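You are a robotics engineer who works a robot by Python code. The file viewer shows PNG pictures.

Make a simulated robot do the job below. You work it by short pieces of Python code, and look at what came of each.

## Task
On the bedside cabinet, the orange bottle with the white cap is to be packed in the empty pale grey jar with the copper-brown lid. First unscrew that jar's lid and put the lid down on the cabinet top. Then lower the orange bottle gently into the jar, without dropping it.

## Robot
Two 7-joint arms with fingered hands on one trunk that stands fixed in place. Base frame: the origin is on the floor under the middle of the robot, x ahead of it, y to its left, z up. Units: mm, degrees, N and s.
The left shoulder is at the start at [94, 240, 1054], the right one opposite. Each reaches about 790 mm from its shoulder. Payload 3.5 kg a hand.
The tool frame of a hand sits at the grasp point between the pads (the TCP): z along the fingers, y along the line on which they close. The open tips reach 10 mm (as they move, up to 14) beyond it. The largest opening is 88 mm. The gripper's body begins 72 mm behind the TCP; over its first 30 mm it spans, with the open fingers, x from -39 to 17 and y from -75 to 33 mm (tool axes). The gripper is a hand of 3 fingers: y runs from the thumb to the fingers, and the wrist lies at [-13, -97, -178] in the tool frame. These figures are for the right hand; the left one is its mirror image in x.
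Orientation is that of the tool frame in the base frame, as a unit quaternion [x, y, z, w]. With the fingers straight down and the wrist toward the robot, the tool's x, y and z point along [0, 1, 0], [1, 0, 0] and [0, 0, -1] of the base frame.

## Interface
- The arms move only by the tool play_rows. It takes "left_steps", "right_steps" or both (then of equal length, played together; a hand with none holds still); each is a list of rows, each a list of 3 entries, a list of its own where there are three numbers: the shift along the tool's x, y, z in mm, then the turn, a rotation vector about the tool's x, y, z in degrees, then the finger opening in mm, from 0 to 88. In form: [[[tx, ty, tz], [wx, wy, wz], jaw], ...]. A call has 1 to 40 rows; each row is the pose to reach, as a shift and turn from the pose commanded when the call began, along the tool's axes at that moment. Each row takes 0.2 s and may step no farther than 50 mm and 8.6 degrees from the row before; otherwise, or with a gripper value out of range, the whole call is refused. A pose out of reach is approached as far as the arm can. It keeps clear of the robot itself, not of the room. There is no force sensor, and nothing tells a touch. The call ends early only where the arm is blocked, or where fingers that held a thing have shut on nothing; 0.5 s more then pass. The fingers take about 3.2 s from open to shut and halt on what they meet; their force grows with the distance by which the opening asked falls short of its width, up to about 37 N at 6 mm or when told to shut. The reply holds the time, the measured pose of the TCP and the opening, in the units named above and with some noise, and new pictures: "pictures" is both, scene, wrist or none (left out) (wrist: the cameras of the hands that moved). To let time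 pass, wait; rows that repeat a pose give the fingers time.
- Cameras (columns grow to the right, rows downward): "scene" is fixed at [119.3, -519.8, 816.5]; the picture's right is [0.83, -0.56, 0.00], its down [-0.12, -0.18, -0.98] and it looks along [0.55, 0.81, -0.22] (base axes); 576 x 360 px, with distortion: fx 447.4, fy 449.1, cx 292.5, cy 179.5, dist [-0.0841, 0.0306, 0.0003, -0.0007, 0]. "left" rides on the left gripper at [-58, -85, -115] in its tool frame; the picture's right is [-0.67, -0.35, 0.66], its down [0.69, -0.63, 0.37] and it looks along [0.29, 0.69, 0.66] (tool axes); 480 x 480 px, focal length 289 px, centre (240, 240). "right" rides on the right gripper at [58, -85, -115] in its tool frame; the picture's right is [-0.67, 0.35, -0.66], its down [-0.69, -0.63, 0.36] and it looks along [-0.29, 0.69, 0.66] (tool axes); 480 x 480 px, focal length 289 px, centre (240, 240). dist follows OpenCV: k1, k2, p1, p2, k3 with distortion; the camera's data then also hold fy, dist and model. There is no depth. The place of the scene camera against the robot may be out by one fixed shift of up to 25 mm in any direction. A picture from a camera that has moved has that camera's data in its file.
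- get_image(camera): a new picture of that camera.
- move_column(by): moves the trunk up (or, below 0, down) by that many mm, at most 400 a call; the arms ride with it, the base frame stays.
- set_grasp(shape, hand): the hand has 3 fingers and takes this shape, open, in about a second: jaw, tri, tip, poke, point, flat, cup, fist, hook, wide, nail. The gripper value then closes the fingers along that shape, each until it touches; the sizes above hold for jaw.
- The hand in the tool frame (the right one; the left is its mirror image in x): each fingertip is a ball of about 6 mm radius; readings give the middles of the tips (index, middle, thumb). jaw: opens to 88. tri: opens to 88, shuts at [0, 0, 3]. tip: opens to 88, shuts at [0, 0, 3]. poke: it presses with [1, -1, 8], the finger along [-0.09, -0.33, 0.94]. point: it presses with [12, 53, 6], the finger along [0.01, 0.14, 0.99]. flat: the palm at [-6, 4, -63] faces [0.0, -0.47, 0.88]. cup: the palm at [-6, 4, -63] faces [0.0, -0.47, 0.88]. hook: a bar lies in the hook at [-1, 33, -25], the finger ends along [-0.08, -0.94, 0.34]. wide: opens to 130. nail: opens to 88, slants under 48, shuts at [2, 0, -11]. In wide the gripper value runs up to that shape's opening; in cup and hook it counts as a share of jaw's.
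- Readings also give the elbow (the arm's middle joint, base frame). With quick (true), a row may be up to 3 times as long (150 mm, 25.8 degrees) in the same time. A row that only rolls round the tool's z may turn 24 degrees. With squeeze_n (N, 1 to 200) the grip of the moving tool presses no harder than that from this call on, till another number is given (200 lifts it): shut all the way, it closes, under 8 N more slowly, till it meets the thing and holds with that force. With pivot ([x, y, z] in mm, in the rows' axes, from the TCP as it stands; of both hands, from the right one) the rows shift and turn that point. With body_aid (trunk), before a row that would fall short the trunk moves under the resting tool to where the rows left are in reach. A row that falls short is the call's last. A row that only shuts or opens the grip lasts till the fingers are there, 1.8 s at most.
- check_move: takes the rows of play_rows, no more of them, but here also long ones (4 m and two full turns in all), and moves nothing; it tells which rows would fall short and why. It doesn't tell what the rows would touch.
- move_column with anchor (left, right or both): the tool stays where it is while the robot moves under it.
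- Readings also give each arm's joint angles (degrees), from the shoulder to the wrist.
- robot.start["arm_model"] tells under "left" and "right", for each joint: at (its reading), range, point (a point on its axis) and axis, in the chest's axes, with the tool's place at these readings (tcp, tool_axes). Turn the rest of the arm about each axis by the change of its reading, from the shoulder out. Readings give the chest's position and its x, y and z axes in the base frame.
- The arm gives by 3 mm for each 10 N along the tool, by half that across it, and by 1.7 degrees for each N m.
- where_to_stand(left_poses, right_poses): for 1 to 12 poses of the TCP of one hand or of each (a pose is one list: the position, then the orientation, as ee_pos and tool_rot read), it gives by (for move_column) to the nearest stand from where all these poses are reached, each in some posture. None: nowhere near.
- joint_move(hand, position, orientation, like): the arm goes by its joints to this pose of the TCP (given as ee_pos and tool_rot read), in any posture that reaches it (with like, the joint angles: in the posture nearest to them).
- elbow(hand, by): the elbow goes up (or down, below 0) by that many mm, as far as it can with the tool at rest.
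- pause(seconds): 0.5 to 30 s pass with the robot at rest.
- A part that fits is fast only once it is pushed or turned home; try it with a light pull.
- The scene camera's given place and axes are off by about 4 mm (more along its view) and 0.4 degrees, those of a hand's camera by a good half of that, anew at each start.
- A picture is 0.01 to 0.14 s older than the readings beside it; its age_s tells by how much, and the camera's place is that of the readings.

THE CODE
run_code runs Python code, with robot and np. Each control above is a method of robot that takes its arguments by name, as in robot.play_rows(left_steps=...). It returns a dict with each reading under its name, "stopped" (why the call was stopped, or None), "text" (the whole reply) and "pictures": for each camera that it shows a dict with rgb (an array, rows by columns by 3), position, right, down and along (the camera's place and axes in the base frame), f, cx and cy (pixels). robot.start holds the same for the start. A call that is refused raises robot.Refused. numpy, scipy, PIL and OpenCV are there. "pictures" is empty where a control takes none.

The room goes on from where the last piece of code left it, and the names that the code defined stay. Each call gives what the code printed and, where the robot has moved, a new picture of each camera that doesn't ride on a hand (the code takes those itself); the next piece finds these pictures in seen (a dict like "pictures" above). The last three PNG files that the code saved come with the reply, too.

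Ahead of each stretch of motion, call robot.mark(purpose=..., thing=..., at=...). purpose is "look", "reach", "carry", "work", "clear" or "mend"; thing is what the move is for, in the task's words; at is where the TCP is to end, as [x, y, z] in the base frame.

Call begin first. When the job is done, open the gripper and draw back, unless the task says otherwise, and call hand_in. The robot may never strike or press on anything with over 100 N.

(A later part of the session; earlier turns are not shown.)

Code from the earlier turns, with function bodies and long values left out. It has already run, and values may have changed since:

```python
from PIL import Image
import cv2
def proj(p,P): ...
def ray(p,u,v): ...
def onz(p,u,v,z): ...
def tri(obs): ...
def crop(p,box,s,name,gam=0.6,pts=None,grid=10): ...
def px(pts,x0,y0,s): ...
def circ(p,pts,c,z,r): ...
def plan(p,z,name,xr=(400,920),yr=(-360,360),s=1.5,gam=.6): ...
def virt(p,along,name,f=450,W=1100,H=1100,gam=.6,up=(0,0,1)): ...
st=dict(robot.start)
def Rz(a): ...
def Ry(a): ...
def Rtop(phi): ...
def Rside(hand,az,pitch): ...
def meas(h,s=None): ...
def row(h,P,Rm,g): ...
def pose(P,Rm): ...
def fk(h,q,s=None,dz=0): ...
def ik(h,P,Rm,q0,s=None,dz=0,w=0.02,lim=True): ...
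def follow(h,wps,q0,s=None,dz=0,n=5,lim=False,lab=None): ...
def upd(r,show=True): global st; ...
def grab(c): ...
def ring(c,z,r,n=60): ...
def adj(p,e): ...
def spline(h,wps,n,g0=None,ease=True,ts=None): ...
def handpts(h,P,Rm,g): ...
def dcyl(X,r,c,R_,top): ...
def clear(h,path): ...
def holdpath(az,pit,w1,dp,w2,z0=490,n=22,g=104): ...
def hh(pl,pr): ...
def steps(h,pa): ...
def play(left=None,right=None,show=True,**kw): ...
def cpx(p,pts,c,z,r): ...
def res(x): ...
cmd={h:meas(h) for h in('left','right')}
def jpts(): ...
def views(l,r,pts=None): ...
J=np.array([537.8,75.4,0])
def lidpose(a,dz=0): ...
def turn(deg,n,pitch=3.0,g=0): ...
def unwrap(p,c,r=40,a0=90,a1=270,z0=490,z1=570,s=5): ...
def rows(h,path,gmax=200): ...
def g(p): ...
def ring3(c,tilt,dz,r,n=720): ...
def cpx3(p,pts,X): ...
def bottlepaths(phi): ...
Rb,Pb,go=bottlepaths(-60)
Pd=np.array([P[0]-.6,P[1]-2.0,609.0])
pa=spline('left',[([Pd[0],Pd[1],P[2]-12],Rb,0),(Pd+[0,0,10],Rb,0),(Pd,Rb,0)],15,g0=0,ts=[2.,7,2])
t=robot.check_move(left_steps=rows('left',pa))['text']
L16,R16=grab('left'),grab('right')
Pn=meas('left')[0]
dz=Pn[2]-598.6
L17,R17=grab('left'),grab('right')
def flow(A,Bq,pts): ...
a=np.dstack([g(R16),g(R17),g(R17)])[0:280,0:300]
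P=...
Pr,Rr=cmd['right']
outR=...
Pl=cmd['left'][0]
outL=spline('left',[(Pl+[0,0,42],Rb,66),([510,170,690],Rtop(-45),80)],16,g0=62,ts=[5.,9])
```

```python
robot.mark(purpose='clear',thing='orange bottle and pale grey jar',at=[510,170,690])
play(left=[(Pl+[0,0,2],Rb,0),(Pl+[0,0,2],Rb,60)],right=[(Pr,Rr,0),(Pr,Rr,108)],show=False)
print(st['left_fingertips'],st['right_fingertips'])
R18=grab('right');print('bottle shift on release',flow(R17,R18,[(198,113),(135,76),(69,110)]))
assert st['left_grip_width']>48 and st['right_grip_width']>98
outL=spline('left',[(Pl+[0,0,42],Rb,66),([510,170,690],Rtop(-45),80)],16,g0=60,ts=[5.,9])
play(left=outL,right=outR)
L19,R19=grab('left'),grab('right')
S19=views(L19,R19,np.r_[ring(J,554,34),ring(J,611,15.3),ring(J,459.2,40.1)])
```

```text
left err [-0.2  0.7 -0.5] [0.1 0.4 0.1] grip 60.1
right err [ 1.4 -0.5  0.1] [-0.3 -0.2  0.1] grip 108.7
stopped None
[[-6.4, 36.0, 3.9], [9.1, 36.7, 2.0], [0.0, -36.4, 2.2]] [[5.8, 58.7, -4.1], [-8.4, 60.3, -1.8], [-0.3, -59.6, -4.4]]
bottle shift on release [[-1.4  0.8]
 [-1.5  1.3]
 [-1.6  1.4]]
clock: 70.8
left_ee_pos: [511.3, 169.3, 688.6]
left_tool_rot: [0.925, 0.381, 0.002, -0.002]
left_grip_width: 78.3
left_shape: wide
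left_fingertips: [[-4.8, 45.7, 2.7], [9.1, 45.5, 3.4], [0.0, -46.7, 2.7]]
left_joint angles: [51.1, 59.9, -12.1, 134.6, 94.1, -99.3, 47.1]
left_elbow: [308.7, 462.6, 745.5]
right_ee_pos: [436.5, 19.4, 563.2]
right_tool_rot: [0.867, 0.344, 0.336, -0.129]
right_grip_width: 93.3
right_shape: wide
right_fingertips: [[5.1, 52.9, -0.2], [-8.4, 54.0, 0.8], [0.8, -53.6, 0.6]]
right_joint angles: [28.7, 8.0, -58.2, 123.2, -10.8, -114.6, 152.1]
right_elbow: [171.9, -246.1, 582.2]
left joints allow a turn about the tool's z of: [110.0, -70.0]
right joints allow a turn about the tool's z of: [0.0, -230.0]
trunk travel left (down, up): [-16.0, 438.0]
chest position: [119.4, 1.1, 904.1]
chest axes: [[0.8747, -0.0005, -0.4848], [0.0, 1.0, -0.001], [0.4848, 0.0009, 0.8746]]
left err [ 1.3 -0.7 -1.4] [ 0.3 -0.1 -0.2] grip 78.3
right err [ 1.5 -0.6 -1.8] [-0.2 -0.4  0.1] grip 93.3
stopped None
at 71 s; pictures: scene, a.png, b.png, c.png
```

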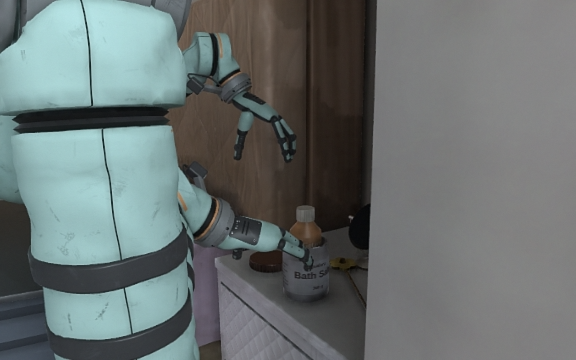

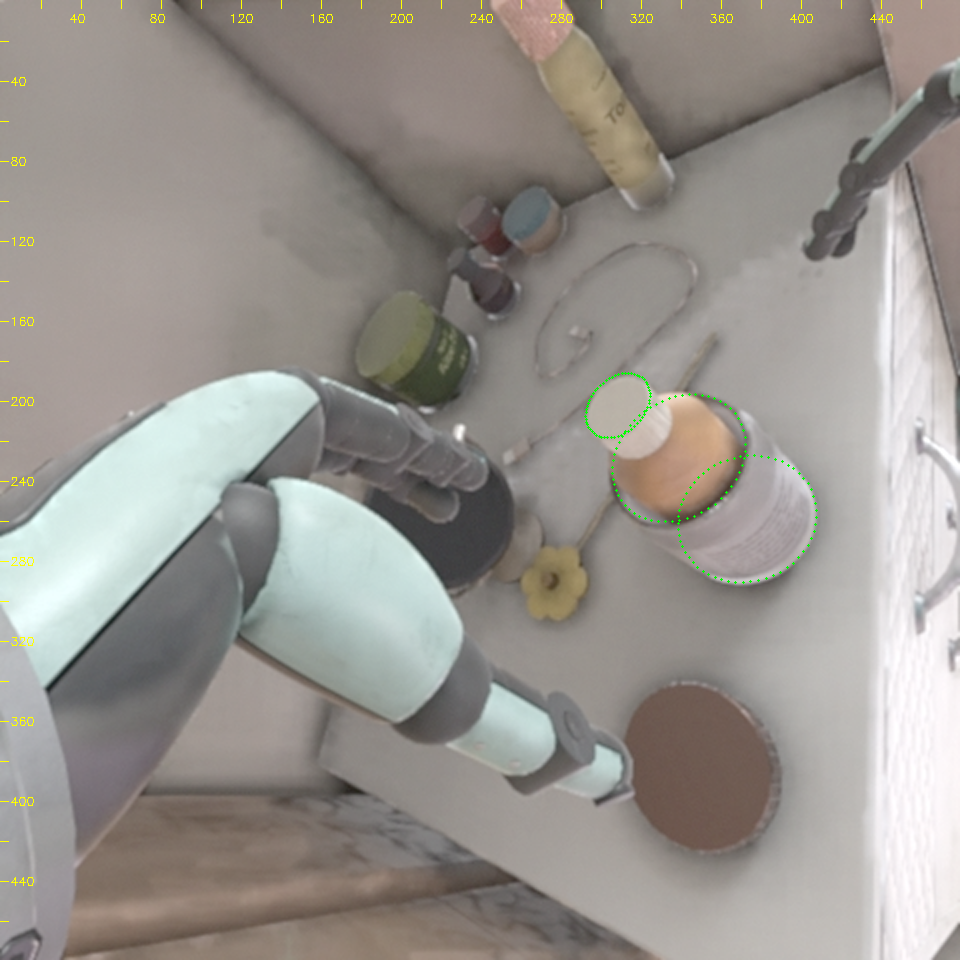

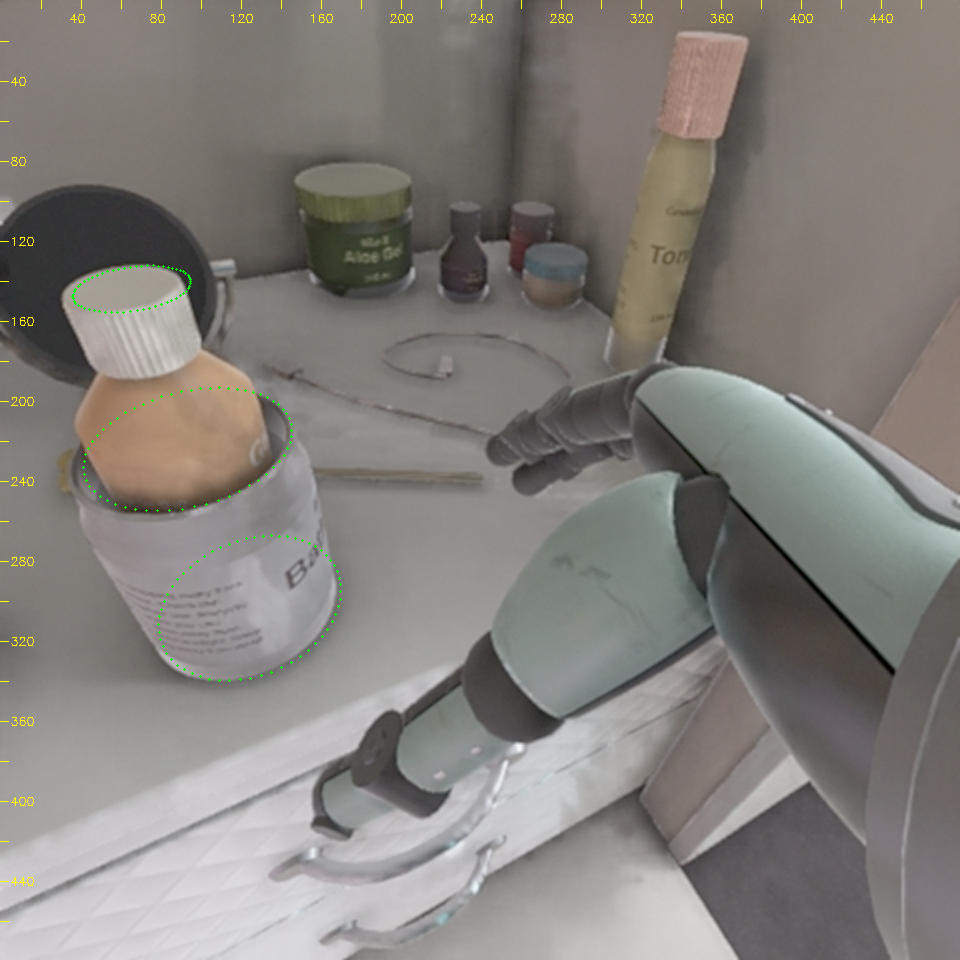

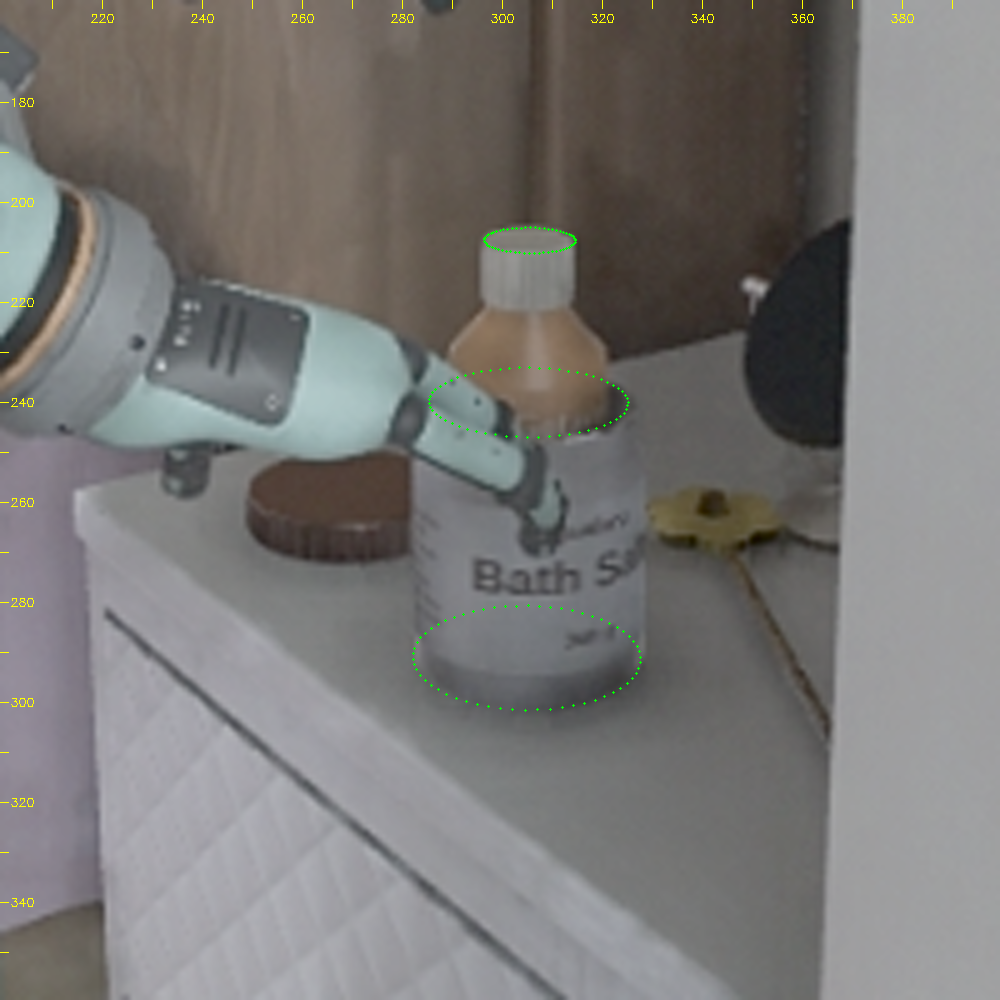

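Request:
hand_in()

```text
Handed in.
```

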